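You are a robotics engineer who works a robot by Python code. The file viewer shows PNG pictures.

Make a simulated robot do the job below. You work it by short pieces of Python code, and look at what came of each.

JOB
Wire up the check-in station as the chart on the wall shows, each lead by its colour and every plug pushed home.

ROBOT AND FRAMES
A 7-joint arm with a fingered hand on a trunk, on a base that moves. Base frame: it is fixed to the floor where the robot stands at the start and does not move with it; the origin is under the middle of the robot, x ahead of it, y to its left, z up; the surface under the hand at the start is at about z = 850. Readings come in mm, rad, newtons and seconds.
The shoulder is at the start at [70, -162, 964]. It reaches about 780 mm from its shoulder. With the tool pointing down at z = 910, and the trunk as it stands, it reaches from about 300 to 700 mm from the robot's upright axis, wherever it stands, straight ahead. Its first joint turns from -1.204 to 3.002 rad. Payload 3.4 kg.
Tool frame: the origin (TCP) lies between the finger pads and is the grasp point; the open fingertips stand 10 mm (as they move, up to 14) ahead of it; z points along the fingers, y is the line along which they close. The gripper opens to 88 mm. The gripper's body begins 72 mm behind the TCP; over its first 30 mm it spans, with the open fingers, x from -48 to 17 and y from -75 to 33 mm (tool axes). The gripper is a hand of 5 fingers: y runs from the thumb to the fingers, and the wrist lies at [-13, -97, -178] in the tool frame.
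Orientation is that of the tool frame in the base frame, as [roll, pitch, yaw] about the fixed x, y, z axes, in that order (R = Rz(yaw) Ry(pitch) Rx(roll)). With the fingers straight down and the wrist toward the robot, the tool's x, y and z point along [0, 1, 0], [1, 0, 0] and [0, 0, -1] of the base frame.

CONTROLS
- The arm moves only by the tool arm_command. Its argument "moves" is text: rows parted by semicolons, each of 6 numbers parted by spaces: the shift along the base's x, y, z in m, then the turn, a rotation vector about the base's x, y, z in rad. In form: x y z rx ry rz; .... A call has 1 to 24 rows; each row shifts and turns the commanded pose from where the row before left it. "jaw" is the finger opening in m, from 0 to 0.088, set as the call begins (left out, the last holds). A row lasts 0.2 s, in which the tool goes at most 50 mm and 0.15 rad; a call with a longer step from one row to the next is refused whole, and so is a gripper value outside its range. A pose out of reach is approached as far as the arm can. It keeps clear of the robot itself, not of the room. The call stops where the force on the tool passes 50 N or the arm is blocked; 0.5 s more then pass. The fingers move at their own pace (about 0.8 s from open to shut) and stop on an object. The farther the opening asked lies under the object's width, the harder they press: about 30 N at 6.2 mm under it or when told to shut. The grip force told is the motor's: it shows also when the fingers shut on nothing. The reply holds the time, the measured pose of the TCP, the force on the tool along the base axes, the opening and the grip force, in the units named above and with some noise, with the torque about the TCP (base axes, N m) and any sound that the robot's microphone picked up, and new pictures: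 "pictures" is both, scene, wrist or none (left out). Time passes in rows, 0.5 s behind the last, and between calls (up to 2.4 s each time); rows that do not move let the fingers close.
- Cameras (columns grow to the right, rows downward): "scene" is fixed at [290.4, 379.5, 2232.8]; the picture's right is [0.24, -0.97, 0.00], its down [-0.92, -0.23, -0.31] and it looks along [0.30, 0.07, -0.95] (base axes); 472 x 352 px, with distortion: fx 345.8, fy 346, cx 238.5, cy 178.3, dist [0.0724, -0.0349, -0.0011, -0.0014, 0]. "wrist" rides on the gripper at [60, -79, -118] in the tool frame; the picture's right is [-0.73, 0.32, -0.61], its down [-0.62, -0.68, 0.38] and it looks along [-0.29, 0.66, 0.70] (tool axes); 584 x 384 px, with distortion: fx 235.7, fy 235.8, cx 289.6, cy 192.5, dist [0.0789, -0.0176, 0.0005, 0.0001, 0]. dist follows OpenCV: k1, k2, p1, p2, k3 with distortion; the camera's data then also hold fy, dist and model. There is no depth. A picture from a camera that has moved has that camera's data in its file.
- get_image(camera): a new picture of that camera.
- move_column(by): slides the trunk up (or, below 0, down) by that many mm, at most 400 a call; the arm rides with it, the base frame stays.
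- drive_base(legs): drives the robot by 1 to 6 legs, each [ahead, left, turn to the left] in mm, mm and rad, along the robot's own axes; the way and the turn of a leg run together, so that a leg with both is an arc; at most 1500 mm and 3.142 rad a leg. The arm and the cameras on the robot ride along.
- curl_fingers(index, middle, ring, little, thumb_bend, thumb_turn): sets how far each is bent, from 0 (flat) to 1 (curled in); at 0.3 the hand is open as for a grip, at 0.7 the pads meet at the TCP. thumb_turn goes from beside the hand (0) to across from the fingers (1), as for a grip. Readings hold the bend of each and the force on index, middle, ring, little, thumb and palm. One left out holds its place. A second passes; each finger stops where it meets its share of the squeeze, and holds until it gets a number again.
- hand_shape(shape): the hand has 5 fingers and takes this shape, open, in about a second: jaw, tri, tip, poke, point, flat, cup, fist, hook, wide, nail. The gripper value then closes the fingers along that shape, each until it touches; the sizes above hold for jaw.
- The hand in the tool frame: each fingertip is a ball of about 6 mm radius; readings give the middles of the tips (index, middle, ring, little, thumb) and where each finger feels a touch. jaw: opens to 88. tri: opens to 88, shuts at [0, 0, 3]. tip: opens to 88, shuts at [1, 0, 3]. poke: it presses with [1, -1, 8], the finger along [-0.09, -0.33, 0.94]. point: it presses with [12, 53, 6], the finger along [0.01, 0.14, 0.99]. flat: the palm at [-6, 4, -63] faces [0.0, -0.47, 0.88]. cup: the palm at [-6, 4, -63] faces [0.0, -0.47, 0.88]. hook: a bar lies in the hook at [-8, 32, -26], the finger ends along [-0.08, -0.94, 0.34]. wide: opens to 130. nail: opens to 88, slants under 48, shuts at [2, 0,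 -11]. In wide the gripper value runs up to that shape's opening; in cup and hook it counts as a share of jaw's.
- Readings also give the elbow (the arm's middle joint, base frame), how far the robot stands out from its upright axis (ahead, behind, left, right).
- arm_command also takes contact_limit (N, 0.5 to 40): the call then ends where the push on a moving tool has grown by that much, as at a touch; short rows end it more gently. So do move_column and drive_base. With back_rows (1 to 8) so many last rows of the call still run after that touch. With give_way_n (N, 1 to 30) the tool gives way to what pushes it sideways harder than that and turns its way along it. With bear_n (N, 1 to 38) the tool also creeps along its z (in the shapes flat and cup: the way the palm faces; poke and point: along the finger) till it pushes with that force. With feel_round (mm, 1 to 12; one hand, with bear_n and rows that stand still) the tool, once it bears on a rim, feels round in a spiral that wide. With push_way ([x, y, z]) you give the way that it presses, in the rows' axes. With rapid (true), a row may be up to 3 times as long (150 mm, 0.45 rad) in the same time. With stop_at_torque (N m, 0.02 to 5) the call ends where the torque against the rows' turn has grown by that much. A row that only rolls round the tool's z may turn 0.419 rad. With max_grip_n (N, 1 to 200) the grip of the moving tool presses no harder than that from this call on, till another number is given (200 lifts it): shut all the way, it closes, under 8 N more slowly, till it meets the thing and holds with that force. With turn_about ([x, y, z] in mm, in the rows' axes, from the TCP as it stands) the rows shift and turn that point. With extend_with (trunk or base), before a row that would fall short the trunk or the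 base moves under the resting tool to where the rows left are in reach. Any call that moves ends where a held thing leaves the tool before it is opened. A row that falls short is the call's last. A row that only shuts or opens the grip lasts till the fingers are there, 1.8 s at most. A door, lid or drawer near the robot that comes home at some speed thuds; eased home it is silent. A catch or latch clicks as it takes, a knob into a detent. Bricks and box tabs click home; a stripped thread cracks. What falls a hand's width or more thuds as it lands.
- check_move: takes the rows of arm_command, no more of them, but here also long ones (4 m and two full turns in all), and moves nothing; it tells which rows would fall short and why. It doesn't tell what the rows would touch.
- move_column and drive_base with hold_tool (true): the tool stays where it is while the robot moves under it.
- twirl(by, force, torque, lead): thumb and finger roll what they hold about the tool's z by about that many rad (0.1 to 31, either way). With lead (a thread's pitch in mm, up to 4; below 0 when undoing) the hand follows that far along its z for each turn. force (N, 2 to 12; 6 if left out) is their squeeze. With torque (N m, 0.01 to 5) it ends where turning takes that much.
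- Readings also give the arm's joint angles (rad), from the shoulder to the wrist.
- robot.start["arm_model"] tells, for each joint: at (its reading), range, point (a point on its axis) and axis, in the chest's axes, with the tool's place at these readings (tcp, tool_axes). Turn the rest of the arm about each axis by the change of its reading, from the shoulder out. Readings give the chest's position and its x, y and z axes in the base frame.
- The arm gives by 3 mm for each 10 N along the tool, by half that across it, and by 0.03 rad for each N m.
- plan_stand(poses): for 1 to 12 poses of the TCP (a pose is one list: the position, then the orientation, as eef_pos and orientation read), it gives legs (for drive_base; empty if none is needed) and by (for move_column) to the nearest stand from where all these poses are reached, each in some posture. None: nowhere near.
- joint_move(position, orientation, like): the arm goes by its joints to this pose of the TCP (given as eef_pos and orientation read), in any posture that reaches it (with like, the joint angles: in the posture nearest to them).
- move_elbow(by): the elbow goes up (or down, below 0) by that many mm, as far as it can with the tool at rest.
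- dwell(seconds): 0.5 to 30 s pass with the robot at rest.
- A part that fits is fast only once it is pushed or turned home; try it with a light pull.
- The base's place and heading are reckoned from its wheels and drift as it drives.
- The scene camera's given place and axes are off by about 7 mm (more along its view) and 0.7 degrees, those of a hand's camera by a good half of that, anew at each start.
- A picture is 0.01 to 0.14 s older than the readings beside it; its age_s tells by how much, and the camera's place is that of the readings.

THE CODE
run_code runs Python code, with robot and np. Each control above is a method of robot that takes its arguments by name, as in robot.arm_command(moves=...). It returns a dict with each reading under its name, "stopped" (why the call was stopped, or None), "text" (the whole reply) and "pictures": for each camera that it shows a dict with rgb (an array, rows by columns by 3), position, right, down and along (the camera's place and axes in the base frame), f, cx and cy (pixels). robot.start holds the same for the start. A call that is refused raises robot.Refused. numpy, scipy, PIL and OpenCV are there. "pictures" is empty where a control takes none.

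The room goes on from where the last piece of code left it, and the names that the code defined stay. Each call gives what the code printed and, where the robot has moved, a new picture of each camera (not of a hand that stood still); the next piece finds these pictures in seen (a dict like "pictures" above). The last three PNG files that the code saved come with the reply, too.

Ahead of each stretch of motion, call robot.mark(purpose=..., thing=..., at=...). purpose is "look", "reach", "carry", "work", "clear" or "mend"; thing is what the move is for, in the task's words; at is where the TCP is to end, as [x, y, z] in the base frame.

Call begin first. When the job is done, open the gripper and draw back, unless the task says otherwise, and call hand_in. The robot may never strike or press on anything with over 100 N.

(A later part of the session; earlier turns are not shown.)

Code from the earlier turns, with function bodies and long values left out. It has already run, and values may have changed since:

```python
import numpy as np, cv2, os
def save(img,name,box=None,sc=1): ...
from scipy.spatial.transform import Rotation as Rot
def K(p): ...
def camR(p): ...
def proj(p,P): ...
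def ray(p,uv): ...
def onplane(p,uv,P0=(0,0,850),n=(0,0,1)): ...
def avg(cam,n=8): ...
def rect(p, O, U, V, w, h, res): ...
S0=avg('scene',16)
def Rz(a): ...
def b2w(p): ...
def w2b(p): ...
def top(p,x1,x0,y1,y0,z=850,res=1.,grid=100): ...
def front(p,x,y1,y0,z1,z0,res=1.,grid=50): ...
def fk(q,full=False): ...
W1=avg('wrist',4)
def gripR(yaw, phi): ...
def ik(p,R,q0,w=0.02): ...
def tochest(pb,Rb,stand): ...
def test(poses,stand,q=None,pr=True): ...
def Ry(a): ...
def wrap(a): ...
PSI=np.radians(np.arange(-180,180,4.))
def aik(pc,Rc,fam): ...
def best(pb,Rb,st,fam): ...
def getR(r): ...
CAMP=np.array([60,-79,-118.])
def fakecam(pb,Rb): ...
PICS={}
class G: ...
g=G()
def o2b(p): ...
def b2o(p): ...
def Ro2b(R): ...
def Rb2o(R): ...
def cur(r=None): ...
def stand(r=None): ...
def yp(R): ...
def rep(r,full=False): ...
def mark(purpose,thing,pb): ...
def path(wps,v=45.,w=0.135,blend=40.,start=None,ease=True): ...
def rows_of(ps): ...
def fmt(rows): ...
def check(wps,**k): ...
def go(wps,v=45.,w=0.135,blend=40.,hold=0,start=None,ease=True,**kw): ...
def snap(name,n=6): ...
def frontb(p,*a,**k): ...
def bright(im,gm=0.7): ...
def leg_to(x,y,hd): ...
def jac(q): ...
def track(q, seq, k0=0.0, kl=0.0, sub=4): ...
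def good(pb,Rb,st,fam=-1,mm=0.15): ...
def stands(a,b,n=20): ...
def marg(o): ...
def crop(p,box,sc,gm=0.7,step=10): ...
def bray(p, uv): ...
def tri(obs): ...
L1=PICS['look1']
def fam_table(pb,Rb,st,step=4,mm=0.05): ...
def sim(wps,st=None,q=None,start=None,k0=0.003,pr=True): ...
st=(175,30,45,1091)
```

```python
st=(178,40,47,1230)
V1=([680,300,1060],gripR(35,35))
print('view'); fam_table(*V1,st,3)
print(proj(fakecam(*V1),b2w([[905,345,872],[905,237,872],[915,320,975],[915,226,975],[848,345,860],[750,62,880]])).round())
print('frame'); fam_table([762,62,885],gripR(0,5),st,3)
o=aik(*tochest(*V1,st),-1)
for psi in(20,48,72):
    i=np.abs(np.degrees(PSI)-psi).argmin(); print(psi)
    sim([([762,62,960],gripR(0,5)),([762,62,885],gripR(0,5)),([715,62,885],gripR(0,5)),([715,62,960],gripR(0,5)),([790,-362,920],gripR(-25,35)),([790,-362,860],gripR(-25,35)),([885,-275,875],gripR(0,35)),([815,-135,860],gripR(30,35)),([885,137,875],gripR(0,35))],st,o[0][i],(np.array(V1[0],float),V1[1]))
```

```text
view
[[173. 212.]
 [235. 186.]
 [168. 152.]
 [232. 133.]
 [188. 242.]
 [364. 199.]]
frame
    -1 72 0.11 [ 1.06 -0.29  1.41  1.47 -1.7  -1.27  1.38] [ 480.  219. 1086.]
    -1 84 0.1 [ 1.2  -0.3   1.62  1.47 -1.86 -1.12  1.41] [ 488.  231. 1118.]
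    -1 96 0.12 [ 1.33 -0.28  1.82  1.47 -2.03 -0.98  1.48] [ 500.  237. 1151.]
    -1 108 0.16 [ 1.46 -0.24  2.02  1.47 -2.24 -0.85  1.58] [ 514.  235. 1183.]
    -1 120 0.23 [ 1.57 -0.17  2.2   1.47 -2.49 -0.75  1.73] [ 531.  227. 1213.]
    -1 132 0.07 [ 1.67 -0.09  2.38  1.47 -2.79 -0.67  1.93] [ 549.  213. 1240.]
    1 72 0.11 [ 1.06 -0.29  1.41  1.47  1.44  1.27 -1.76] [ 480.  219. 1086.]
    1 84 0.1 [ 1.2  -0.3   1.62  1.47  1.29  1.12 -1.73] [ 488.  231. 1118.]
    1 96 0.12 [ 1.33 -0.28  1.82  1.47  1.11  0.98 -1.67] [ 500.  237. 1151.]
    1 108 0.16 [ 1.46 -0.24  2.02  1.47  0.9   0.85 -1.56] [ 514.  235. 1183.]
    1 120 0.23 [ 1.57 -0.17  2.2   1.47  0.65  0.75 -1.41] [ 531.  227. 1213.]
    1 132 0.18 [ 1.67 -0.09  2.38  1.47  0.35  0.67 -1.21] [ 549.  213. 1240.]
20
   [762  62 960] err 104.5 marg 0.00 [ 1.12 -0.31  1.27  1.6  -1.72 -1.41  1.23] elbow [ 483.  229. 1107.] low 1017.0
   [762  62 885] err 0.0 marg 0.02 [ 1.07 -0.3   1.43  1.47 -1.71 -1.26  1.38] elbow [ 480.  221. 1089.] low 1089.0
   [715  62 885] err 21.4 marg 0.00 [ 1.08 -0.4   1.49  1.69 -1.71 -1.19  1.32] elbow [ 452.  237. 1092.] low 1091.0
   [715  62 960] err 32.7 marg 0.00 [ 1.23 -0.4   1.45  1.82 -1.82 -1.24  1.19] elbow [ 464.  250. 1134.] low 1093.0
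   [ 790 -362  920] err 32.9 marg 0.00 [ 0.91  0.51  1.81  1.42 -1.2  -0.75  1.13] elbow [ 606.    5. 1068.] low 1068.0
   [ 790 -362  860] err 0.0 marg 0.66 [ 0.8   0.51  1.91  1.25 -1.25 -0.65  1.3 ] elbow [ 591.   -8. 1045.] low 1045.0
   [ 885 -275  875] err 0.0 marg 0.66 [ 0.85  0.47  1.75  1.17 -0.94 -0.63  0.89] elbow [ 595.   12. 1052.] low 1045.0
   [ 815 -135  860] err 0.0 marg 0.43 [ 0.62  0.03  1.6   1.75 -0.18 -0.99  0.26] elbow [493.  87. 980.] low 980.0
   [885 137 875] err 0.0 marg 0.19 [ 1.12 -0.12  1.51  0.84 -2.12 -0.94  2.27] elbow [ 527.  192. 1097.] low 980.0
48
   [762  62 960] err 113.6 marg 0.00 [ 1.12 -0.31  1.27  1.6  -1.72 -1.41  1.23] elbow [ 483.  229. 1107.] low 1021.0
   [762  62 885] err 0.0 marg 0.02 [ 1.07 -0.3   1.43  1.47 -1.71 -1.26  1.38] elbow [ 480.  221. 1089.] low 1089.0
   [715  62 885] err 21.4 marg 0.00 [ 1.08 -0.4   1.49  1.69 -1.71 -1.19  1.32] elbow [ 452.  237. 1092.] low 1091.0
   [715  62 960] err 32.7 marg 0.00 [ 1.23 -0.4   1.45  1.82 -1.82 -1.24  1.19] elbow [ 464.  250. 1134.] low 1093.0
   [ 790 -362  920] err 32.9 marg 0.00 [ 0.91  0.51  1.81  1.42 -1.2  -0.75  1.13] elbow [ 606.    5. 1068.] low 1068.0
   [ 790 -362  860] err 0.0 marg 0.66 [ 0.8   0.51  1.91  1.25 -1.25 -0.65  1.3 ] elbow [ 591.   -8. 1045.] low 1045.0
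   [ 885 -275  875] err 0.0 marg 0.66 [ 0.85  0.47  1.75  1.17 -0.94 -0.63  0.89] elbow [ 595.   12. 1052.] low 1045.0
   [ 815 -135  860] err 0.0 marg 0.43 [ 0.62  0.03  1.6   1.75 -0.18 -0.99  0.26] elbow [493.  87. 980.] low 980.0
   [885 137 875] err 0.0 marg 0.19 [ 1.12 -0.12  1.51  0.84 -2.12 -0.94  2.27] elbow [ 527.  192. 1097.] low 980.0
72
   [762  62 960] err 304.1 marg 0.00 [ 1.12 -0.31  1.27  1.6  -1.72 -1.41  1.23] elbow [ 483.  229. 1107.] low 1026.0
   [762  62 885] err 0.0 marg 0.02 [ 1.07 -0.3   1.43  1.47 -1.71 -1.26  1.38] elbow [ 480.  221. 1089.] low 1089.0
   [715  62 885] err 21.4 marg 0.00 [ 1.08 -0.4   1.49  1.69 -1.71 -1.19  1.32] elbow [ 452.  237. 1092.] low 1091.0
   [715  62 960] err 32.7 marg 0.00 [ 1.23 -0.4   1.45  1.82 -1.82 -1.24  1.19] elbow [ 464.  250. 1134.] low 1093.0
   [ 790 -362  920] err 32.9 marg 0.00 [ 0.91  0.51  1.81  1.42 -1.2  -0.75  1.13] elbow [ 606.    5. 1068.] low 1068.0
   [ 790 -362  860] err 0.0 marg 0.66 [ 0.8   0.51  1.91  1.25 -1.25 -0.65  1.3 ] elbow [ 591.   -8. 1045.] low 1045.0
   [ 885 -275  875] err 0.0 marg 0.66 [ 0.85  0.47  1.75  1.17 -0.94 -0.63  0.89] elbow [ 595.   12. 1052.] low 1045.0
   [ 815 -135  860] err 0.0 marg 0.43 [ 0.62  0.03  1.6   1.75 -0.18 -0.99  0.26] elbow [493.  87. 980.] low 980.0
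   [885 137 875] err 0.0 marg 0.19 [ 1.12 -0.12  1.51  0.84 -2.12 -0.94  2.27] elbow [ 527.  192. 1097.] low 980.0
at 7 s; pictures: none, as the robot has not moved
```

```python
st=(178,260,47,1230)
V1=([700,270,1040],gripR(30,35))
print('view'); fam_table(*V1,st,3)
print(proj(fakecam(*V1),b2w([[905,345,872],[905,237,872],[915,320,975],[915,226,975],[848,345,860],[750,62,880]])).round())
o=aik(*tochest(*V1,st),-1)
for psi in(60,100):
    i=np.abs(np.degrees(PSI)-psi).argmin(); print(psi)
    sim([([762,62,960],gripR(0,5)),([762,62,885],gripR(0,5)),([715,62,885],gripR(0,5)),([715,62,960],gripR(0,5)),([815,-135,920],gripR(30,35)),([815,-135,860],gripR(30,35)),([780,0,1000],gripR(10,35)),([885,137,875],gripR(0,35)),([835,-170,860],gripR(30,35)),([780,0,1000],gripR(10,35)),([885,290,875],gripR(0,35)),([885,345,875],gripR(0,35))],st,o[0][i],(np.array(V1[0],float),V1[1]))
```

```text
view
[[140. 231.]
 [212. 195.]
 [125. 163.]
 [204. 137.]
 [159. 265.]
 [354. 201.]]
60
   [762  62 960] err 65.8 marg 0.00 [ 1.07  0.1   1.46  1.78 -1.4  -1.23  0.64] elbow [ 569.  357. 1086.] low 1037.0
   [762  62 885] err 0.0 marg 0.20 [ 0.99  0.08  1.61  1.66 -1.36 -1.08  0.77] elbow [ 555.  351. 1062.] low 1062.0
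   [715  62 885] err 0.0 marg 0.34 [ 0.98 -0.02  1.66  1.87 -1.26 -1.07  0.63] elbow [ 533.  372. 1055.] low 1055.0
   [715  62 960] err 0.0 marg 0.27 [ 1.13  0.01  1.56  2.   -1.37 -1.14  0.48] elbow [ 556.  383. 1098.] low 1055.0
   [ 815 -135  920] err 0.0 marg 0.24 [ 0.78  0.75  2.03  1.36 -0.23 -1.16 -0.33] elbow [ 605.  147. 1073.] low 1072.0
   [ 815 -135  860] err 0.0 marg 0.25 [ 0.67  0.73  2.17  1.19 -0.15 -1.01 -0.39] elbow [ 589.  137. 1053.] low 1053.0
   [ 780    0 1000] err 0.0 marg 0.33 [ 1.29  0.25  1.78  2.05 -0.6  -1.   -0.1 ] elbow [ 609.  335. 1145.] low 1053.0
   [885 137 875] err 0.0 marg 0.05 [ 1.59  0.36  2.51  1.34 -1.18  0.24  0.29] elbow [ 627.  324. 1213.] low 1144.0
   [ 835 -170  860] err 0.0 marg 0.06 [ 0.37  0.8   2.05  0.88 -0.   -0.9  -0.13] elbow [ 559.   82. 1042.] low 1029.0
   [ 780    0 1000] err 0.0 marg 0.23 [ 1.03  0.22  1.63  2.05 -0.6  -1.17  0.17] elbow [ 584.  322. 1077.] low 1028.0
   [885 290 875] err 0.0 marg 0.23 [ 1.1  -0.13  1.57  1.1  -1.97 -0.77  2.01] elbow [ 523.  412. 1091.] low 1079.0
   [885 345 875] err 0.0 marg 0.27 [ 1.1  -0.13  1.48  0.9  -2.05 -0.92  2.21] elbow [ 524.  412. 1092.] low 1090.0
100
   [762  62 960] err 81.1 marg 0.00 [ 2.28  0.64  2.46  1.78 -1.14  0.51 -0.54] elbow [ 621.  209. 1368.] low 1245.0
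   [762  62 885] err 3.3 marg 0.00 [ 1.95  0.65  2.57  1.66 -1.1   0.37 -0.44] elbow [ 644.  233. 1296.] low 1296.0
   [715  62 885] err 0.5 marg 0.00 [ 1.83  0.45  2.43  1.87 -1.09  0.08 -0.26] elbow [ 635.  294. 1280.] low 1280.0
   [715  62 960] err 0.0 marg 0.14 [ 2.16  0.45  2.33  1.99 -1.12  0.23 -0.42] elbow [ 615.  267. 1364.] low 1280.0
   [ 815 -135  920] err 0.0 marg 0.23 [ 1.26  0.94  2.21  1.36 -0.5  -1.   -0.79] elbow [ 638.  131. 1165.] low 1165.0
   [ 815 -135  860] err 0.0 marg 0.10 [ 1.04  0.96  2.46  1.19 -0.41 -0.9  -0.85] elbow [ 624.  116. 1130.] low 1130.0
   [ 780    0 1000] err 0.0 marg 0.11 [ 1.71  0.38  1.98  2.05 -0.47 -0.75 -0.64] elbow [ 632.  309. 1257.] low 1127.0
   [885 137 875] err 0.0 marg 0.23 [ 1.49  0.25  2.34  1.34 -0.29  0.12 -0.42] elbow [ 613.  348. 1187.] low 1187.0
   [ 835 -170  860] err 0.0 marg 0.13 [ 0.7   0.97  2.44  0.88 -0.36 -0.84 -0.54] elbow [ 596.   84. 1095.] low 1095.0
   [ 780    0 1000] err 0.0 marg 0.15 [ 1.49  0.3   1.88  2.05 -0.56 -0.87 -0.34] elbow [ 623.  330. 1199.] low 1092.0
   [885 290 875] err 0.0 marg 0.01 [ 1.55  0.11  2.55  1.1  -0.51  0.56 -0.2 ] elbow [ 587.  390. 1199.] low 1199.0
   [885 345 875] err 0.0 marg 0.03 [ 1.48  0.05  2.53  0.9  -0.35  0.73 -0.3 ] elbow [ 574.  401. 1181.] low 1181.0
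at 7 s; pictures: none, as the robot has not moved
```

```python
mark('reach','grey frame that blocks the computer sockets',[762,62,885])
r=rep(robot.move_column(by=140)); print(np.round(stand(),1))
p=snap('look3')
lg=leg_to(176,260,47); print(lg)
r=rep(robot.drive_base(legs=[lg])); print(np.round(stand(),1), r['stands out'])
p=snap('look4'); save(p['rgb'],'a.png',None,2)
```

```text
t 9.1 tcp [ 693.4 -160.7 1298.6] yaw/tilt/roll [97.0, 9.2, -38.5] F [0.6 0.  0.5] w 30.9 gf 0.1 q [ 2.3   0.25 -2.49  1.22  1.89  0.01  0.77] stop: None
[   2.9   -2.7  -12.1 1231. ]
[255.1, 207.7, 1.0312]
t 12.2 tcp [ 660.4  768.7 1300.6] yaw/tilt/roll [156.3, 9.3, -38.5] F [-0.   0.4 -0.3] w 30.9 gf 0.1 q [ 2.3   0.25 -2.49  1.22  1.89  0.01  0.77] stop: None
[ 175.   257.8   46.9 1230.3] [731.0, 261.0, 261.0, 298.0]
at 12 s; pictures: scene, wrist, a.png
```

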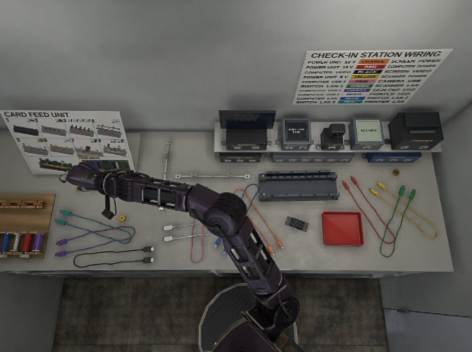

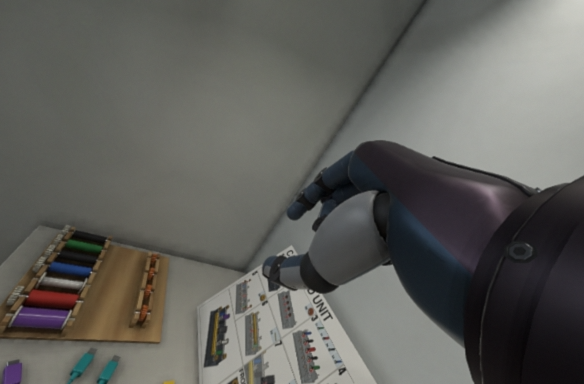

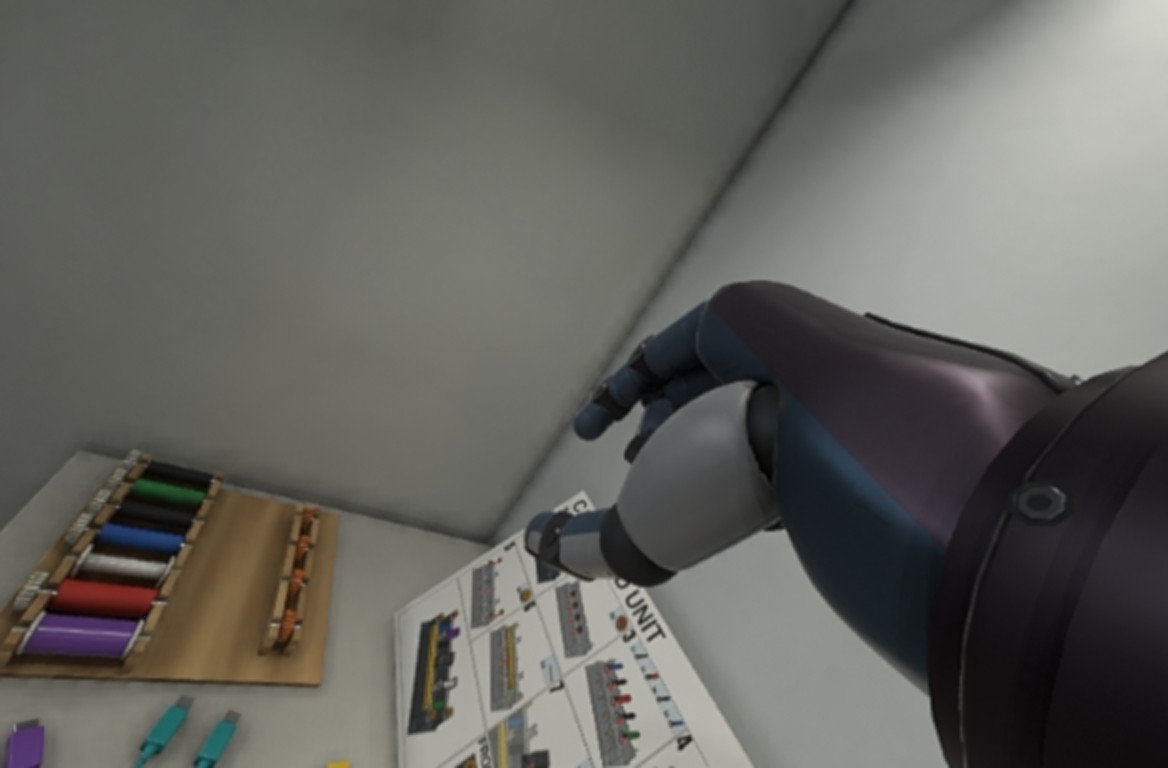

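```python
def jsweep(q1,q0=None,st=None,n=11):
    st=st or stand(); q0=np.array(g.r['joint angles'] if q0 is None else q0); Rc=Rz(np.radians(st[2])); o=np.array([st[0],st[1],st[3]])
    for t in np.linspace(0,1,n):
        p,R,pts,_=fk(q0+(q1-q0)*t,True)
        print('  %.1f tcp'%t,(Rc@p+o).round(),'cam',(Rc@(p+R@CAMP)+o).round(),'wrist',(Rc@pts[5]+o).round(),'elbow',(Rc@pts[3]+o).round())
T1=([745,110,975],gripR(0,10))
fam_table(*T1,stand(),2,0.15)
for fam in(-1,1):
    o=aik(*tochest(*T1,stand()),fam); i=np.abs(np.degrees(PSI)-88).argmin(); print(o[0][i].round(2)); jsweep(o[0][i])
print(proj(fakecam(*T1),b2w([[905,137,872],[905,29,872],[905,-132,872],[750,62,885],[750,-98,850],[750,220,850]])).round())
```

```text
-1 68 0.24 [ 1.13 -0.09  1.46  1.94 -1.43 -1.17  0.69] [ 534.  404. 1102.]
    -1 76 0.31 [ 1.24 -0.09  1.56  1.94 -1.49 -1.05  0.67] [ 540.  413. 1130.]
    -1 84 0.31 [ 1.35 -0.09  1.66  1.94 -1.55 -0.92  0.67] [ 547.  419. 1159.]
    -1 92 0.33 [ 1.45 -0.08  1.76  1.94 -1.62 -0.8   0.67] [ 553.  420. 1188.]
    -1 100 0.35 [ 1.56 -0.05  1.85  1.94 -1.7  -0.68  0.68] [ 560.  417. 1218.]
    -1 108 0.38 [ 1.66 -0.02  1.95  1.94 -1.8  -0.56  0.72] [ 567.  410. 1246.]
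    -1 116 0.43 [ 1.75  0.03  2.04  1.94 -1.93 -0.44  0.8 ] [ 573.  398. 1273.]
    -1 124 0.44 [ 1.85  0.08  2.12  1.94 -2.13 -0.33  0.94] [ 579.  383. 1299.]
    -1 132 0.36 [ 1.93  0.14  2.2   1.94 -2.48 -0.24  1.24] [ 585.  365. 1322.]
    -1 148 0.21 [ 2.1   0.28  2.35  1.94  2.57 -0.23  2.36] [ 595.  319. 1360.]
    1 68 0.24 [ 1.13 -0.09  1.46  1.94  1.71  1.17 -2.45] [ 534.  404. 1102.]
    1 76 0.31 [ 1.24 -0.09  1.56  1.94  1.65  1.05 -2.47] [ 540.  413. 1130.]
    1 84 0.31 [ 1.35 -0.09  1.66  1.94  1.59  0.92 -2.48] [ 547.  419. 1159.]
    1 92 0.33 [ 1.45 -0.08  1.76  1.94  1.52  0.8  -2.47] [ 553.  420. 1188.]
    1 100 0.35 [ 1.56 -0.05  1.85  1.94  1.44  0.68 -2.46] [ 560.  417. 1218.]
    1 108 0.38 [ 1.66 -0.02  1.95  1.94  1.34  0.56 -2.42] [ 567.  410. 1246.]
    1 116 0.43 [ 1.75  0.03  2.04  1.94  1.21  0.44 -2.34] [ 573.  398. 1273.]
    1 124 0.44 [ 1.85  0.08  2.12  1.94  1.01  0.33 -2.2 ] [ 579.  383. 1299.]
    1 132 0.36 [ 1.93  0.14  2.2   1.94  0.66  0.24 -1.91] [ 585.  365. 1322.]
    1 140 0.29 [ 2.02  0.2   2.28  1.94  0.06  0.19 -1.36] [ 590.  343. 1343.]
    1 148 0.21 [ 2.1   0.28  2.35  1.94 -0.57  0.23 -0.78] [ 595.  319. 1360.]
[ 1.4  -0.08  1.71  1.94 -1.59 -0.86  0.67]
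  0.0 tcp [ 660.  767. 1302.] cam [ 571.  652. 1352.] wrist [ 630.  580. 1375.] elbow [ 548.  334. 1416.]
  0.1 tcp [ 508.  810. 1333.] cam [ 458.  668. 1366.] wrist [ 534.  618. 1394.] elbow [ 544.  356. 1403.]
  0.2 tcp [ 386.  805. 1412.] cam [ 371.  652. 1408.] wrist [ 454.  616. 1438.] elbow [ 541.  373. 1390.]
  0.3 tcp [ 318.  757. 1527.] cam [ 323.  613. 1472.] wrist [ 409.  579. 1495.] elbow [ 540.  385. 1376.]
  0.4 tcp [ 325.  669. 1654.] cam [ 323.  559. 1547.] wrist [ 409.  517. 1550.] elbow [ 543.  394. 1360.]
  0.5 tcp [ 417.  551. 1750.] cam [ 377.  491. 1614.] wrist [ 454.  443. 1582.] elbow [ 548.  400. 1341.]
  0.6 tcp [ 578.  416. 1768.] cam [ 483.  414. 1646.] wrist [ 531.  370. 1576.] elbow [ 555.  405. 1317.]
  0.7 tcp [ 755.  288. 1669.] cam [ 621.  336. 1612.] wrist [ 618.  306. 1521.] elbow [ 560.  409. 1287.]
  0.8 tcp [ 875.  188. 1460.] cam [ 748.  267. 1495.] wrist [ 689.  256. 1421.] elbow [ 563.  413. 1252.]
  0.9 tcp [ 876.  128. 1199.] cam [ 814.  216. 1310.] wrist [ 721.  224. 1289.] elbow [ 560.  417. 1214.]
  1.0 tcp [745. 111. 976.] cam [ 784.  189. 1102.] wrist [ 702.  207. 1149.] elbow [ 550.  420. 1174.]
[ 1.4  -0.08  1.71  1.94  1.55  0.86 -2.48]
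  0.0 tcp [ 660.  767. 1302.] cam [ 571.  652. 1352.] wrist [ 630.  580. 1375.] elbow [ 548.  334. 1416.]
  0.1 tcp [ 490.  813. 1362.] cam [ 453.  664. 1374.] wrist [ 534.  618. 1394.] elbow [ 544.  356. 1403.]
  0.2 tcp [ 354.  789. 1467.] cam [ 363.  642. 1424.] wrist [ 454.  616. 1438.] elbow [ 541.  373. 1390.]
  0.3 tcp [ 287.  705. 1597.] cam [ 315.  595. 1492.] wrist [ 409.  579. 1495.] elbow [ 540.  385. 1376.]
  0.4 tcp [ 309.  578. 1716.] cam [ 316.  530. 1569.] wrist [ 409.  517. 1550.] elbow [ 543.  394. 1360.]
  0.5 tcp [ 416.  434. 1781.] cam [ 374.  452. 1634.] wrist [ 454.  443. 1582.] elbow [ 548.  400. 1341.]
  0.6 tcp [ 576.  297. 1760.] cam [ 483.  368. 1659.] wrist [ 531.  370. 1576.] elbow [ 555.  405. 1317.]
  0.7 tcp [ 736.  190. 1638.] cam [ 621.  290. 1615.] wrist [ 618.  306. 1521.] elbow [ 560.  409. 1287.]
  0.8 tcp [ 840.  122. 1433.] cam [ 746.  229. 1492.] wrist [ 689.  256. 1421.] elbow [ 563.  413. 1252.]
  0.9 tcp [ 846.   97. 1191.] cam [ 810.  194. 1306.] wrist [ 721.  224. 1289.] elbow [ 560.  417. 1214.]
  1.0 tcp [745. 110. 976.] cam [ 784.  189. 1102.] wrist [ 702.  207. 1149.] elbow [ 550.  420. 1174.]
[[ 27. 205.]
 [140. 131.]
 [220.  76.]
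 [257. 227.]
 [290. 158.]
 [140. 432.]]
at 12 s; pictures: none, as the robot has not moved
```

```python
pb,Rb=cur(); st=stand(); o=aik(*tochest(pb,Rb,st),-1)
Ra=Rz(np.radians(-5))@Ry(-np.radians(35))@gripR(90,0)
for psi in(None,-60,-20,8):
    q=np.array(g.r['joint angles']) if psi is None else o[0][np.abs(np.degrees(PSI)-psi).argmin()]
    print(psi,q.round(2),(Rz(np.radians(st[2]))@fk(q,True)[2][3])[2]+st[3])
    for wps in([T1],[([800,400,1130],Ra),([790,200,1030],gripR(20,35)),T1]):
        sim(wps,q=q); print()
check([T1]); check([([800,400,1130],Ra),([790,200,1030],gripR(20,35)),T1])
```

```text
None [ 2.3   0.25 -2.49  1.22  1.89  0.01  0.77] 1415.8879251047
   [745 110 975] err 495.2 marg 0.00 [ 1.4   1.63 -1.74  2.51  2.86  1.41 -0.5 ] elbow [ 573.   -6. 1224.] low 1219.0

   [ 800  400 1130] err 319.4 marg 0.00 [ 2.13  1.03 -2.34  2.47  2.86  1.41 -1.21] elbow [ 635.  142. 1308.] low 1308.0
   [ 790  200 1030] err 328.5 marg 0.00 [ 1.26  1.62 -1.58  2.51  2.86  1.41 -0.35] elbow [ 576.   -3. 1226.] low 1214.0
   [745 110 975] err 493.0 marg 0.00 [ 1.35  1.66 -1.66  2.51  2.86  1.41 -0.51] elbow [ 567.  -13. 1228.] low 1227.0

-60 [ 1.56  0.37 -0.98  1.2   0.98 -0.82  0.47] 1245.0491981409882
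   [745 110 975] err 224.2 marg 0.00 [ 2.02  1.71 -2.12  2.07  1.06 -1.41  2.73] elbow [ 559.  -20. 1209.] low 1193.0

   [ 800  400 1130] err 123.0 marg 0.00 [ 1.94  1.06 -2.05  2.13  0.46 -1.41  1.89] elbow [ 641.  144. 1282.] low 1205.0
   [ 790  200 1030] err 131.1 marg 0.00 [ 2.29  1.61 -2.47  2.21  0.66 -1.41  2.82] elbow [ 578.    0. 1217.] low 1217.0
   [745 110 975] err 161.6 marg 0.00 [ 1.75  1.67 -1.93  2.02  1.08 -1.41  2.76] elbow [ 565.  -15. 1220.] low 1215.0

-20 [ 1.34  0.08 -0.32  1.2   0.62 -1.13  0.12] 1187.3680967813668
   [745 110 975] err 224.2 marg 0.00 [ 2.02  1.71 -2.12  2.07  1.06 -1.41  2.73] elbow [ 559.  -20. 1209.] low 1103.0

   [ 800  400 1130] err 194.8 marg 0.00 [ 0.89  0.96 -0.73  2.23 -0.01 -1.41  1.26] elbow [ 628.  153. 1126.] low 1113.0
   [ 790  200 1030] err 274.5 marg 0.00 [ 0.75 -0.15  1.    2.16 -0.84 -1.41  0.74] elbow [ 477.  376. 1016.] low 960.0
   [745 110 975] err 0.0 marg 0.03 [ 1.03 -0.07  1.36  1.94 -1.37 -1.29  0.71] elbow [ 528.  390. 1075.] low 1020.0

8 [ 1.31 -0.17  0.09  1.2   0.34 -1.27 -0.17] 1180.7002920271977
   [745 110 975] err 76.0 marg 0.00 [ 1.06 -0.08  1.39  1.94 -1.39 -1.25  0.7 ] elbow [ 530.  395. 1084.] low 1040.0

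   [ 800  400 1130] err 50.3 marg 0.00 [ 0.71 -0.2   0.4   2.06 -0.8  -1.29  0.02] elbow [ 453.  392. 1016.] low 1016.0
   [ 790  200 1030] err 0.0 marg 0.12 [ 0.87 -0.21  1.11  2.16 -0.88 -1.29  0.64] elbow [ 477.  402. 1041.] low 1013.0
   [745 110 975] err 0.0 marg 0.13 [ 1.07 -0.08  1.39  1.94 -1.4  -1.25  0.7 ] elbow [ 530.  396. 1085.] low 1044.0

22 rows: would fall short: row 1, 2, 3, 4, 5, 6, 7, 8, 9, 10, 11, 12, 13, 14, 15, 16, 17, 18, 19, 20, 21, 22 (row 1: joint 3 at its end (1 is at the shoulder); short by 16.0 mm and 0.052 rad; another posture of the arm reaches the last pose; with extend_with the robot looks for a place from which the rows are in reach)
fingertips at the last pose, as now bent (base frame): [[700.0, 266.0, 973.0], [679.0, 287.0, 1014.0], [665.0, 287.0, 1018.0], [654.0, 285.0, 1022.0], [689.0, 309.0, 973.0]]
12 rows: would fall short: row 5, 6, 7, 8, 9, 10, 11, 12 (row 5: joint 3, 6 at its end (1 is at the shoulder); short by 66.0 mm and 0.209 rad; another posture of the arm reaches the last pose; with extend_with the robot looks for a place from which the rows are in reach)
fingertips at the last pose, as now bent (base frame): [[700.0, 267.0, 972.0], [679.0, 287.0, 1013.0], [665.0, 287.0, 1017.0], [654.0, 285.0, 1021.0], [689.0, 309.0, 972.0]]
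at 12 s; pictures: scene, wrist
```

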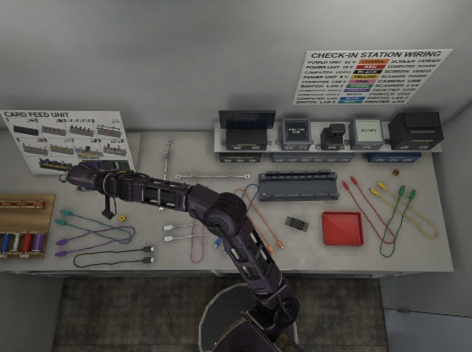

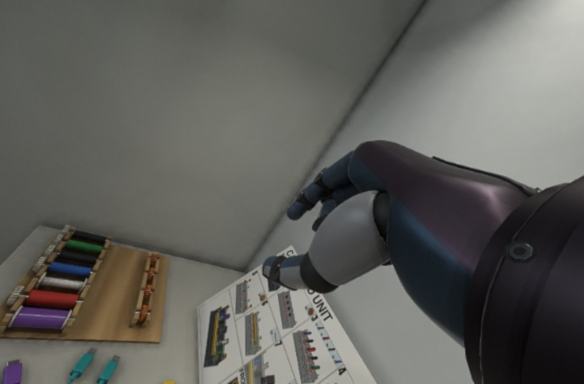

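```python
def jdev(q0,q1,st=None):
    st=st or stand(); Rc=Rz(np.radians(st[2])); o=np.array([st[0],st[1],st[3]])
    F=[fk(q0+(q1-q0)*t,True) for t in np.linspace(0,1,15)]
    P=np.array([Rc@f[0]+o for f in F]); C=np.array([Rc@(f[0]+f[1]@CAMP)+o for f in F])
    a,b=P[0],P[-1]; u=(b-a)/np.linalg.norm(b-a); t=np.clip((P-a)@u,0,np.linalg.norm(b-a))
    return np.linalg.norm(P-a-t[:,None]*u,axis=1).max(),np.linalg.norm(np.diff(P,axis=0),axis=1).sum(),P,C
qa=np.array(g.r['joint angles']); o=aik(*tochest(*T1,st),-1); qT=o[0][np.abs(np.degrees(PSI)-80).argmin()]
rng=np.random.default_rng(0)
from scipy.optimize import minimize
def cost(qm):
    d1,l1,P1,_=jdev(qa,qm); d2,l2,P2,_=jdev(qm,qT); P=np.r_[P1,P2]
    return l1+l2+5*max(0,d1-120)+5*max(0,d2-120)+10*max(0,P[:,0].max()-830)+3000*max(0,0.2-marg(qm))+10*max(0,975-P[:,2].min())
s=minimize(cost,np.array([1.2,0.0,0.0,1.4,0.3,-1.0,0.]),method='Powell',options=dict(maxfev=1200)); qm=s.x; print(s.fun,qm.round(2))
jsweep(qm,qa,n=6); jsweep(qT,qm,n=6); print(jdev(qa,qm)[:2],jdev(qm,qT)[:2])
```

```text
1741.857784824158 [ 1.01  0.96  0.32  1.99 -0.3  -1.05 -0.33]
  0.0 tcp [ 660.  767. 1302.] cam [ 571.  652. 1352.] wrist [ 630.  580. 1375.] elbow [ 548.  334. 1416.]
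  0.2 tcp [ 566.  781. 1275.] cam [ 509.  643. 1314.] wrist [ 581.  593. 1352.] elbow [ 591.  331. 1356.]
  0.4 tcp [ 575.  752. 1350.] cam [ 518.  609. 1336.] wrist [ 579.  551. 1382.] elbow [ 623.  307. 1296.]
  0.6 tcp [ 687.  645. 1453.] cam [ 599.  542. 1379.] wrist [ 620.  457. 1417.] elbow [ 643.  264. 1240.]
  0.8 tcp [ 811.  415. 1520.] cam [ 702.  404. 1412.] wrist [ 656.  321. 1429.] elbow [ 648.  206. 1193.]
  1.0 tcp [ 807.  107. 1522.] cam [ 736.  198. 1419.] wrist [ 643.  176. 1424.] elbow [ 637.  139. 1164.]
  0.0 tcp [ 807.  107. 1522.] cam [ 736.  198. 1419.] wrist [ 643.  176. 1424.] elbow [ 637.  139. 1164.]
  0.2 tcp [ 806.   23. 1467.] cam [ 746.  156. 1417.] wrist [ 652.  139. 1405.] elbow [ 639.  194. 1148.]
  0.4 tcp [ 814.  -26. 1359.] cam [ 765.  119. 1376.] wrist [ 671.  117. 1360.] elbow [ 631.  252. 1139.]
  0.6 tcp [ 817.  -24. 1223.] cam [ 787.  107. 1300.] wrist [ 692.  119. 1296.] elbow [ 613.  310. 1135.]
  0.8 tcp [ 797.   28. 1088.] cam [ 797.  131. 1203.] wrist [ 706.  150. 1223.] elbow [ 584.  366. 1137.]
  1.0 tcp [745. 111. 976.] cam [ 784.  189. 1102.] wrist [ 702.  207. 1148.] elbow [ 543.  417. 1145.]
(np.float64(120.00000000116937), np.float64(962.0366117520628)) (np.float64(145.01600235039675), np.float64(654.7411613142648))
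at 12 s; pictures: none, as the robot has not moved
```

```python
mark('reach','grey frame that blocks the computer sockets',[762,62,885])
r=rep(robot.move_elbow(by=-240)); print(o2b(r['elbow']).round())
qa=np.array(r['joint angles']); jsweep(qT,qa,n=9); print(jdev(qa,qT)[:2])
check([T1]); check([([800,400,1130],Ra),([790,200,1030],gripR(20,35)),T1])
```

```text
t 12.8 tcp [ 661.8  769.9 1299. ] yaw/tilt/roll [156.3, 9.3, -38.5] F [-0.  -0.2  0.7] w 30.9 gf 0.1 q [ 2.3   0.25 -2.49  1.22  1.89  0.    0.77] stop: None
     out of reach, approached as far as the arm can: row 1
[ 550.  336. 1415.]
  0.0 tcp [ 660.  767. 1302.] cam [ 571.  652. 1352.] wrist [ 630.  581. 1375.] elbow [ 548.  334. 1416.]
  0.1 tcp [ 480.  814. 1335.] cam [ 437.  669. 1364.] wrist [ 515.  624. 1395.] elbow [ 545.  363. 1396.]
  0.2 tcp [ 354.  796. 1440.] cam [ 347.  643. 1421.] wrist [ 432.  609. 1450.] elbow [ 543.  383. 1375.]
  0.4 tcp [ 328.  721. 1589.] cam [ 324.  591. 1507.] wrist [ 410.  550. 1518.] elbow [ 545.  397. 1353.]
  0.5 tcp [ 429.  597. 1717.] cam [ 383.  520. 1592.] wrist [ 458.  468. 1563.] elbow [ 550.  406. 1325.]
  0.6 tcp [ 633.  441. 1728.] cam [ 520.  433. 1624.] wrist [ 554.  382. 1551.] elbow [ 557.  412. 1290.]
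  0.8 tcp [ 835.  287. 1560.] cam [ 690.  339. 1550.] wrist [ 656.  307. 1466.] elbow [ 561.  416. 1247.]
  0.9 tcp [ 893.  170. 1258.] cam [ 806.  252. 1354.] wrist [ 717.  248. 1320.] elbow [ 557.  417. 1197.]
  1.0 tcp [745. 110. 976.] cam [ 784.  189. 1103.] wrist [ 702.  207. 1149.] elbow [ 543.  416. 1145.]
(np.float64(526.1452314331485), np.float64(1967.3912805952446))
22 rows: would fall short: row 1, 2, 3, 4, 5, 6, 7, 8, 9, 10, 11, 12, 13, 14, 15, 16, 17, 18, 19, 20, 21, 22 (row 1: joint 3 at its end (1 is at the shoulder); short by 16.0 mm and 0.052 rad; another posture of the arm reaches the last pose; with extend_with the robot looks for a place from which the rows are in reach)
fingertips at the last pose, as now bent (base frame): [[698.0, 264.0, 973.0], [677.0, 285.0, 1014.0], [663.0, 284.0, 1018.0], [652.0, 283.0, 1022.0], [687.0, 307.0, 973.0]]
12 rows: would fall short: row 5, 6, 7, 8, 9, 10, 11, 12 (row 5: joint 3, 6 at its end (1 is at the shoulder); short by 68.0 mm and 0.209 rad; another posture of the arm reaches the last pose; with extend_with the robot looks for a place from which the rows are in reach)
fingertips at the last pose, as now bent (base frame): [[699.0, 265.0, 974.0], [678.0, 286.0, 1015.0], [664.0, 285.0, 1019.0], [653.0, 284.0, 1023.0], [688.0, 308.0, 974.0]]
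at 13 s; pictures: scene, wrist
```

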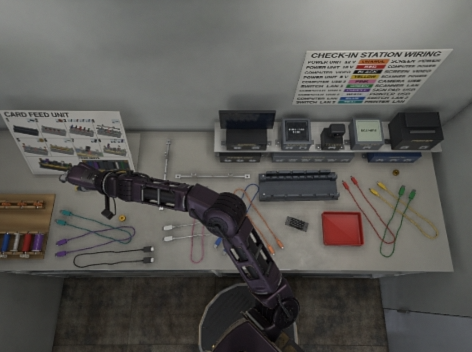

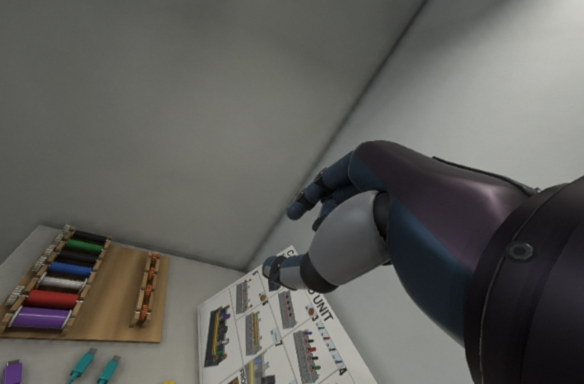

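```python
res=[]
for pos in[(720,640,1200),(760,560,1180),(740,660,1130),(800,500,1150),(700,720,1150),(800,600,1200),(820,420,1150)]:
  for yaw in(20,35,50):
    for pit in(35,50):
      R_=Rz(np.radians(yaw))@Ry(-np.radians(pit))@gripR(90,0)
      o=aik(*tochest(pos,R_,st),-1)
      if o is None: continue
      for psi in(-40,-20,0,20):
        i=np.abs(np.degrees(PSI)-psi).argmin()
        if o[1][i]<0.1: continue
        d1,l1,P1,_=jdev(qa,o[0][i]); d2,l2,P2,_=jdev(o[0][i],qT)
        res.append((l1+l2,d1,d2,P1[:,0].max(),P2[:,0].max(),P1[:,2].min(),pos,yaw,pit,psi,o[0][i],R_))
res.sort(key=lambda a:a[0])
for a in res[:15]: print(np.round(a[:6]),a[6:10],a[10].round(2))
```

```text
[1379.  196.  229.  820.  915. 1150.] ((820, 420, 1150), 50, 35, -20) [ 0.53  0.65  0.31  1.9   0.77 -1.29 -0.07]
[1396.  173.  263.  800.  928. 1200.] ((800, 600, 1200), 50, 35, -20) [ 0.98  0.39 -0.16  1.6   0.4  -1.26  0.13]
[1410.  209.  250.  800.  915. 1150.] ((800, 500, 1150), 50, 35, -20) [ 0.66  0.53  0.09  1.87  0.56 -1.28  0.05]
[1418.  138.  330.  800.  920. 1201.] ((800, 600, 1200), 50, 35, -40) [ 1.06  0.61 -0.46  1.6   0.53 -1.14  0.39]
[1428.  174.  292.  820.  913. 1151.] ((820, 420, 1150), 50, 35, -40) [ 0.45  0.9   0.13  1.9   0.86 -1.07  0.15]
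[1443.  222.  228.  820.  913. 1150.] ((820, 420, 1150), 50, 50, -20) [ 0.36  0.58  0.4   1.95  0.82 -0.95 -0.16]
[1443.  240.  256.  700.  895. 1150.] ((700, 720, 1150), 20, 50, -20) [ 0.9  -0.09 -0.52  1.37 -0.83 -1.25  0.89]
[1444.  215.  238.  800.  900. 1193.] ((800, 600, 1200), 20, 50, -20) [ 0.88  0.21 -0.28  1.68 -0.48 -1.22  0.59]
[1449.  195.  289.  820.  895. 1148.] ((820, 420, 1150), 35, 35, -40) [ 0.5   0.85  0.04  2.01  0.48 -1.24  0.47]
[1451.  198.  309.  800.  894. 1151.] ((800, 500, 1150), 35, 35, -40) [ 0.72  0.72 -0.25  1.95  0.29 -1.31  0.58]
[1453.  180.  320.  800.  909. 1151.] ((800, 500, 1150), 50, 35, -40) [ 0.67  0.79 -0.15  1.87  0.64 -1.11  0.31]
[1453.  237.  267.  740.  905. 1130.] ((740, 660, 1130), 35, 35, -20) [ 0.85  0.15 -0.34  1.63 -0.19 -1.29  0.49]
[1455.  235.  271.  700.  904. 1150.] ((700, 720, 1150), 35, 35, -20) [ 0.97  0.   -0.43  1.47 -0.3  -1.31  0.58]
[1456.  254.  173.  820.  907. 1150.] ((820, 420, 1150), 50, 50, 0) [ 0.49  0.35  0.56  1.95  0.78 -1.18 -0.41]
[1457.  180.  320.  800.  900. 1176.] ((800, 600, 1200), 35, 50, -40) [ 0.92  0.54 -0.48  1.74 -0.05 -1.1   0.73]
at 13 s; pictures: none, as the robot has not moved
```

```python
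def chk(wps,**k):
    rows=rows_of(path(wps,**k))
    if len(rows)>24: rows=rows_of(path(wps,v=100,w=0.3))
    return robot.check_move(moves=fmt(rows))['text'].split('\n')[0][:170]
for pos,yaw,pit in[((760,640,1150),35,35),((780,620,1130),40,30),((800,560,1130),35,30),((760,660,1120),45,25),((800,600,1100),30,30)]:
    R_=Rz(np.radians(yaw))@Ry(-np.radians(pit))@gripR(90,0)
    print(pos,yaw,pit,chk([(pos,R_)])); sim([(pos,R_)])
    o=aik(*tochest(pos,R_,st),-1); ok=np.degrees(PSI)[o[1]>0.06].round(); print('    psi ok',ok[(ok>-60)&(ok<100)])
    i=np.abs(np.degrees(PSI)-0).argmin()
    sim([([830,380,1080],Rz(np.radians(-8))@Ry(-np.radians(35))@gripR(90,0)),([790,200,1030],gripR(20,35)),T1],q=o[0][i],start=(np.array(pos,float),R_))
```

```text
(760, 640, 1150) 35 35 every row is in reach
   [ 760  640 1150] err 255.9 marg 0.00 [ 2.42  0.31 -2.57  2.03  2.86  1.01 -0.61] elbow [ 546.  300. 1439.] low 1406.0
    psi ok [-56. -52. -48. -44. -40. -36. -32. -28. -24. -20. -16. -12.  -8.  -4.
   0.   4.   8.  12.  16.  20.  24.]
   [ 830  380 1080] err 0.0 marg 0.10 [ 0.58 -0.05  0.38  1.95 -0.75 -1.23  0.24] elbow [467. 342. 987.] low 987.0
   [ 790  200 1030] err 0.0 marg 0.09 [ 0.84 -0.2   1.09  2.16 -0.87 -1.32  0.67] elbow [ 477.  397. 1035.] low 988.0
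   [745 110 975] err 0.0 marg 0.10 [ 1.06 -0.07  1.39  1.94 -1.39 -1.26  0.7 ] elbow [ 530.  394. 1083.] low 1038.0
(780, 620, 1130) 40 30 every row is in reach
   [ 780  620 1130] err 249.3 marg 0.00 [ 2.44  0.39 -2.57  1.97  2.86  0.81 -0.6 ] elbow [ 557.  278. 1438.] low 1406.0
    psi ok [-56. -52. -48. -44. -40. -36. -32. -28. -24. -20. -16. -12.  -8.  -4.
   0.   4.   8.  12.  16.  20.  24.  28.  32.]
   [ 830  380 1080] err 0.0 marg 0.06 [ 0.57 -0.04  0.37  1.95 -0.74 -1.24  0.25] elbow [469. 338. 986.] low 986.0
   [ 790  200 1030] err 0.0 marg 0.09 [ 0.84 -0.2   1.09  2.16 -0.87 -1.32  0.67] elbow [ 477.  396. 1035.] low 987.0
   [745 110 975] err 0.0 marg 0.10 [ 1.06 -0.07  1.38  1.94 -1.39 -1.26  0.7 ] elbow [ 530.  394. 1083.] low 1038.0
(800, 560, 1130) 35 30 would fall short: row 2, 3, 4, 5, 6, 7, 8, 9 (row 2: joint 3, 5 at its end (1 is at the shoulder); short by 37.0 mm and 0.087 rad; another posture of the arm reaches the 
   [ 800  560 1130] err 250.1 marg 0.00 [ 2.44  0.64 -2.57  2.07  2.86  0.93 -0.85] elbow [ 590.  214. 1413.] low 1406.0
    psi ok [-56. -52. -48. -44. -40. -36. -32. -28.  16.  20.  24.  28.  32.  36.
  40.]
   [ 830  380 1080] err 0.0 marg 0.03 [ 0.57 -0.02  0.36  1.95 -0.74 -1.25  0.26] elbow [471. 335. 985.] low 985.0
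   [ 790  200 1030] err 0.0 marg 0.09 [ 0.84 -0.19  1.08  2.16 -0.87 -1.32  0.67] elbow [ 477.  396. 1035.] low 986.0
   [745 110 975] err 0.0 marg 0.10 [ 1.06 -0.07  1.38  1.94 -1.39 -1.26  0.7 ] elbow [ 530.  394. 1083.] low 1038.0
(760, 660, 1120) 45 25 would fall short: row 2, 3, 4, 5, 6, 7 (row 2: joint 3, 5 at its end (1 is at the shoulder); short by 38.0 mm and 0.105 rad; another posture of the arm reaches the last p
   [ 760  660 1120] err 294.3 marg 0.00 [ 2.5   0.15 -2.57  1.89  2.86  0.55 -0.22] elbow [ 501.  325. 1464.] low 1406.0
    psi ok [-56. -52. -48. -44. -40. -36. -32. -28. -24. -20. -16. -12.  -8.  -4.
   0.   4.   8.  12.  16.  20.  24.  28.  32.]
   [ 830  380 1080] err 0.0 marg 0.03 [ 0.57 -0.03  0.36  1.95 -0.74 -1.24  0.26] elbow [470. 337. 986.] low 986.0
   [ 790  200 1030] err 0.0 marg 0.09 [ 0.84 -0.19  1.09  2.16 -0.87 -1.32  0.67] elbow [ 477.  396. 1035.] low 986.0
   [745 110 975] err 0.0 marg 0.10 [ 1.06 -0.07  1.38  1.94 -1.39 -1.26  0.7 ] elbow [ 530.  394. 1083.] low 1038.0
(800, 600, 1100) 30 30 every row is in reach
   [ 800  600 1100] err 251.8 marg 0.00 [ 2.26  0.48 -2.57  1.94  2.86  1.02 -0.78] elbow [ 592.  278. 1392.] low 1392.0
    psi ok [-56. -52. -48. -44. -40. -36. -32. -28. -24. -20. -16. -12.  -8.  -4.
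   0.   4.   8.  12.  16.  20.  24.  28.  32.]
   [ 830  380 1080] err 0.0 marg 0.11 [ 0.57 -0.01  0.35  1.95 -0.73 -1.26  0.27] elbow [473. 333. 985.] low 985.0
   [ 790  200 1030] err 0.0 marg 0.09 [ 0.84 -0.19  1.08  2.16 -0.87 -1.32  0.67] elbow [ 477.  396. 1034.] low 985.0
   [745 110 975] err 0.0 marg 0.10 [ 1.06 -0.07  1.38  1.94 -1.39 -1.26  0.7 ] elbow [ 530.  394. 1083.] low 1038.0
at 13 s; pictures: scene, wrist
```

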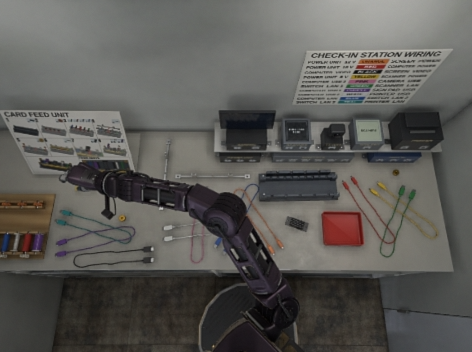

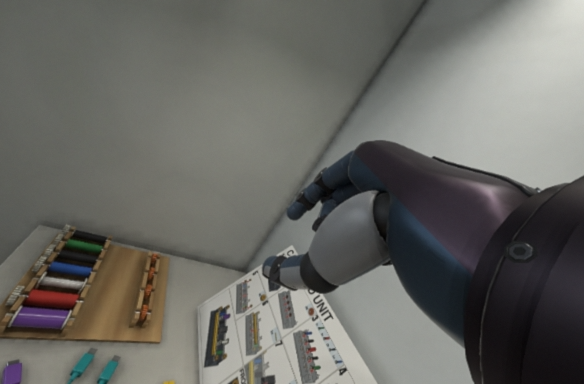

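```python
R_=Rz(np.radians(35))@Ry(-np.radians(35))@gripR(90,0)
r=go([((760,640,1150),R_)]); print(o2b(r['elbow']).round())
p=snap('look5')
via=[([830,380,1080],Rz(np.radians(-8))@Ry(-np.radians(35))@gripR(90,0)),([790,200,1030],gripR(20,35)),T1]
print(chk(via))
o=aik(*tochest(*cur(),stand()),-1); print(o[2][45][2]+stand()[3])
```

```text
t 14.7 tcp [ 672.3  758.  1286.5] yaw/tilt/roll [154.3, 8.7, -38.3] F [-0.4  0.5  0. ] w 30.9 gf 0.1 q [ 2.33  0.24 -2.58  1.28  2.68  0.07  0.03] stop: None
     out of reach, approached as far as the arm can: row 2 (row 2: joint 3, 5 at its end (1 is at the shoulder); short by 38.0 mm and 0.14 rad)
     joints allow a turn about the tool's z of: [0.0, -1.047]
[ 545.  333. 1423.]
would fall short: row 1, 2, 3, 4, 5, 6, 7, 8, 9, 10, 11, 12 (row 1: joint 3, 5 at its end (1 is at the shoulder); short by 49.0 mm and 0.157 rad; another posture of the a
1164.476663738627
at 15 s; pictures: scene, wrist
```

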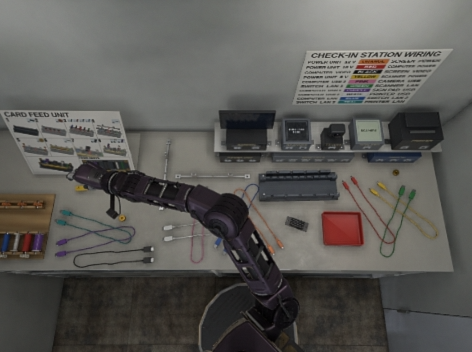

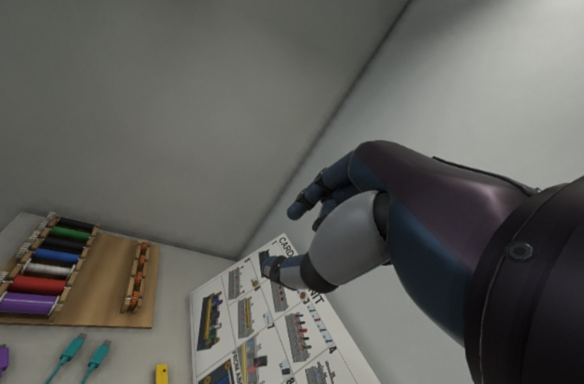

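```python
st=stand(); qa=np.array(g.r['joint angles'])
def Rp(yaw,pit): return Rz(np.radians(yaw))@Ry(-np.radians(pit))@gripR(90,0)
layers=[[((730,700,1220),Rp(45,36)),((760,660,1190),Rp(40,36)),((760,700,1200),Rp(45,30))],
        [((800,560,1130),Rp(25,35)),((820,480,1110),Rp(12,35)),((830,400,1080),Rp(-5,35))],
        [T1]]
def nodes(layer):
    out=[]
    for pos,R_ in layer:
        o=aik(*tochest(pos,R_,st),-1)
        if o is None: continue
        for i in range(0,90,2):
            if o[1][i]>0.1 and o[0][i,1]<1.4: out.append((pos,R_,round(np.degrees(PSI[i])),o[0][i]))
    return out
prev=[(0,[(None,None,None,qa)],[])]
for L in layers:
    new=[]
    for nd in nodes(L):
        c=[]
        for c0,pth,dv in prev:
            if np.abs(pth[-1][3]-nd[3]).max()>2.6: continue
            d,l,P,C=jdev(pth[-1][3],nd[3]); c.append((c0+l+5*max(0,P[:,0].max()-860),pth+[nd],dv+[round(d)]))
        if c: new.append(min(c,key=lambda a:a[0]))
    prev=new
prev.sort(key=lambda a:a[0]); bestp=prev[0]
print(bestp[0],bestp[2])
for a,b in zip(bestp[1][:-1],bestp[1][1:]): print(b[0],b[2],b[3].round(2)); jsweep(b[3],a[3],n=5)
```

```text
1139.4330777603232 [149, 41, 81]
(760, 700, 1200) -60 [ 1.4   0.45 -0.97  1.31  0.47 -1.14  0.77]
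  0.0 tcp [ 671.  756. 1289.] cam [ 576.  645. 1340.] wrist [ 632.  571. 1364.] elbow [ 544.  330. 1422.]
  0.2 tcp [ 577.  775. 1214.] cam [ 518.  656. 1291.] wrist [ 593.  608. 1327.] elbow [ 573.  349. 1369.]
  0.5 tcp [ 564.  776. 1190.] cam [ 504.  660. 1271.] wrist [ 578.  618. 1316.] elbow [ 594.  356. 1312.]
  0.8 tcp [ 632.  765. 1194.] cam [ 540.  665. 1266.] wrist [ 597.  605. 1314.] elbow [ 610.  349. 1255.]
  1.0 tcp [ 760.  700. 1200.] cam [ 628.  652. 1263.] wrist [ 647.  569. 1306.] elbow [ 619.  331. 1198.]
(830, 400, 1080) 12 [ 0.58 -0.03  0.33  1.92 -0.71 -1.24  0.26]
  0.0 tcp [ 760.  700. 1200.] cam [ 628.  652. 1263.] wrist [ 647.  569. 1306.] elbow [ 619.  331. 1198.]
  0.2 tcp [ 740.  706. 1222.] cam [ 602.  650. 1263.] wrist [ 619.  562. 1297.] elbow [ 596.  350. 1143.]
  0.5 tcp [ 766.  660. 1224.] cam [ 619.  622. 1254.] wrist [ 619.  529. 1278.] elbow [ 565.  358. 1087.]
  0.8 tcp [ 814.  556. 1177.] cam [ 664.  565. 1213.] wrist [ 637.  476. 1236.] elbow [ 523.  354. 1033.]
  1.0 tcp [ 830.  400. 1080.] cam [ 703.  471. 1132.] wrist [ 648.  403. 1170.] elbow [471. 339. 987.]
[745, 110, 975] 60 [ 1.03 -0.07  1.36  1.94 -1.37 -1.29  0.71]
  0.0 tcp [ 830.  400. 1080.] cam [ 703.  471. 1132.] wrist [ 648.  403. 1170.] elbow [471. 339. 987.]
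  0.2 tcp [ 850.  296. 1089.] cam [ 757.  397. 1159.] wrist [ 681.  347. 1188.] elbow [ 490.  354. 1008.]
  0.5 tcp [ 838.  205. 1070.] cam [ 787.  317. 1163.] wrist [ 699.  291. 1190.] elbow [ 506.  367. 1029.]
  0.8 tcp [ 801.  141. 1029.] cam [ 795.  244. 1143.] wrist [ 705.  243. 1176.] elbow [ 519.  379. 1052.]
  1.0 tcp [745. 111. 975.] cam [ 784.  189. 1102.] wrist [ 702.  207. 1148.] elbow [ 528.  391. 1076.]
at 15 s; pictures: none, as the robot has not moved
```

```python
def jmove(pb,Rb,q=None):
    kw=dict(position=[float(a) for a in b2o(pb)],orientation=[float(a) for a in Rot.from_matrix(Rb2o(Rb)).as_euler('xyz')])
    if q is not None: kw['like']=[float(a) for a in q]
    r=rep(robot.joint_move(**kw)); print('    elbow',o2b(r['elbow']).round()); return r
n1,n2,n3=bestp[1][1:]
r=jmove(n1[0],n1[1],n1[3]); snap('look6')
r=jmove(n2[0],n2[1],n2[3]); p=snap('look7'); save(p['rgb'],'a.png',None,2.5)
```

```text
t 17.6 tcp [ 760.1  699.7 1200.1] yaw/tilt/roll [135.1, 0.2, -30.1] F [-0.7  0.2 -0.4] w 30.9 gf 0.0 q [ 1.58  0.53 -1.3   1.33  0.61 -1.05  0.96] stop: None
    elbow [ 631.  317. 1238.]
t 22.0 tcp [ 837.4  397.2 1082.1] yaw/tilt/roll [84.8, 0.5, -31.7] F [-0.5  0.4 -0.8] w 31.0 gf 0.1 q [ 1.92  0.83 -2.58  1.83  0.47 -1.43  2.35] stop: None
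    elbow [ 647.  206. 1364.]
at 22 s; pictures: scene, wrist, a.png
```

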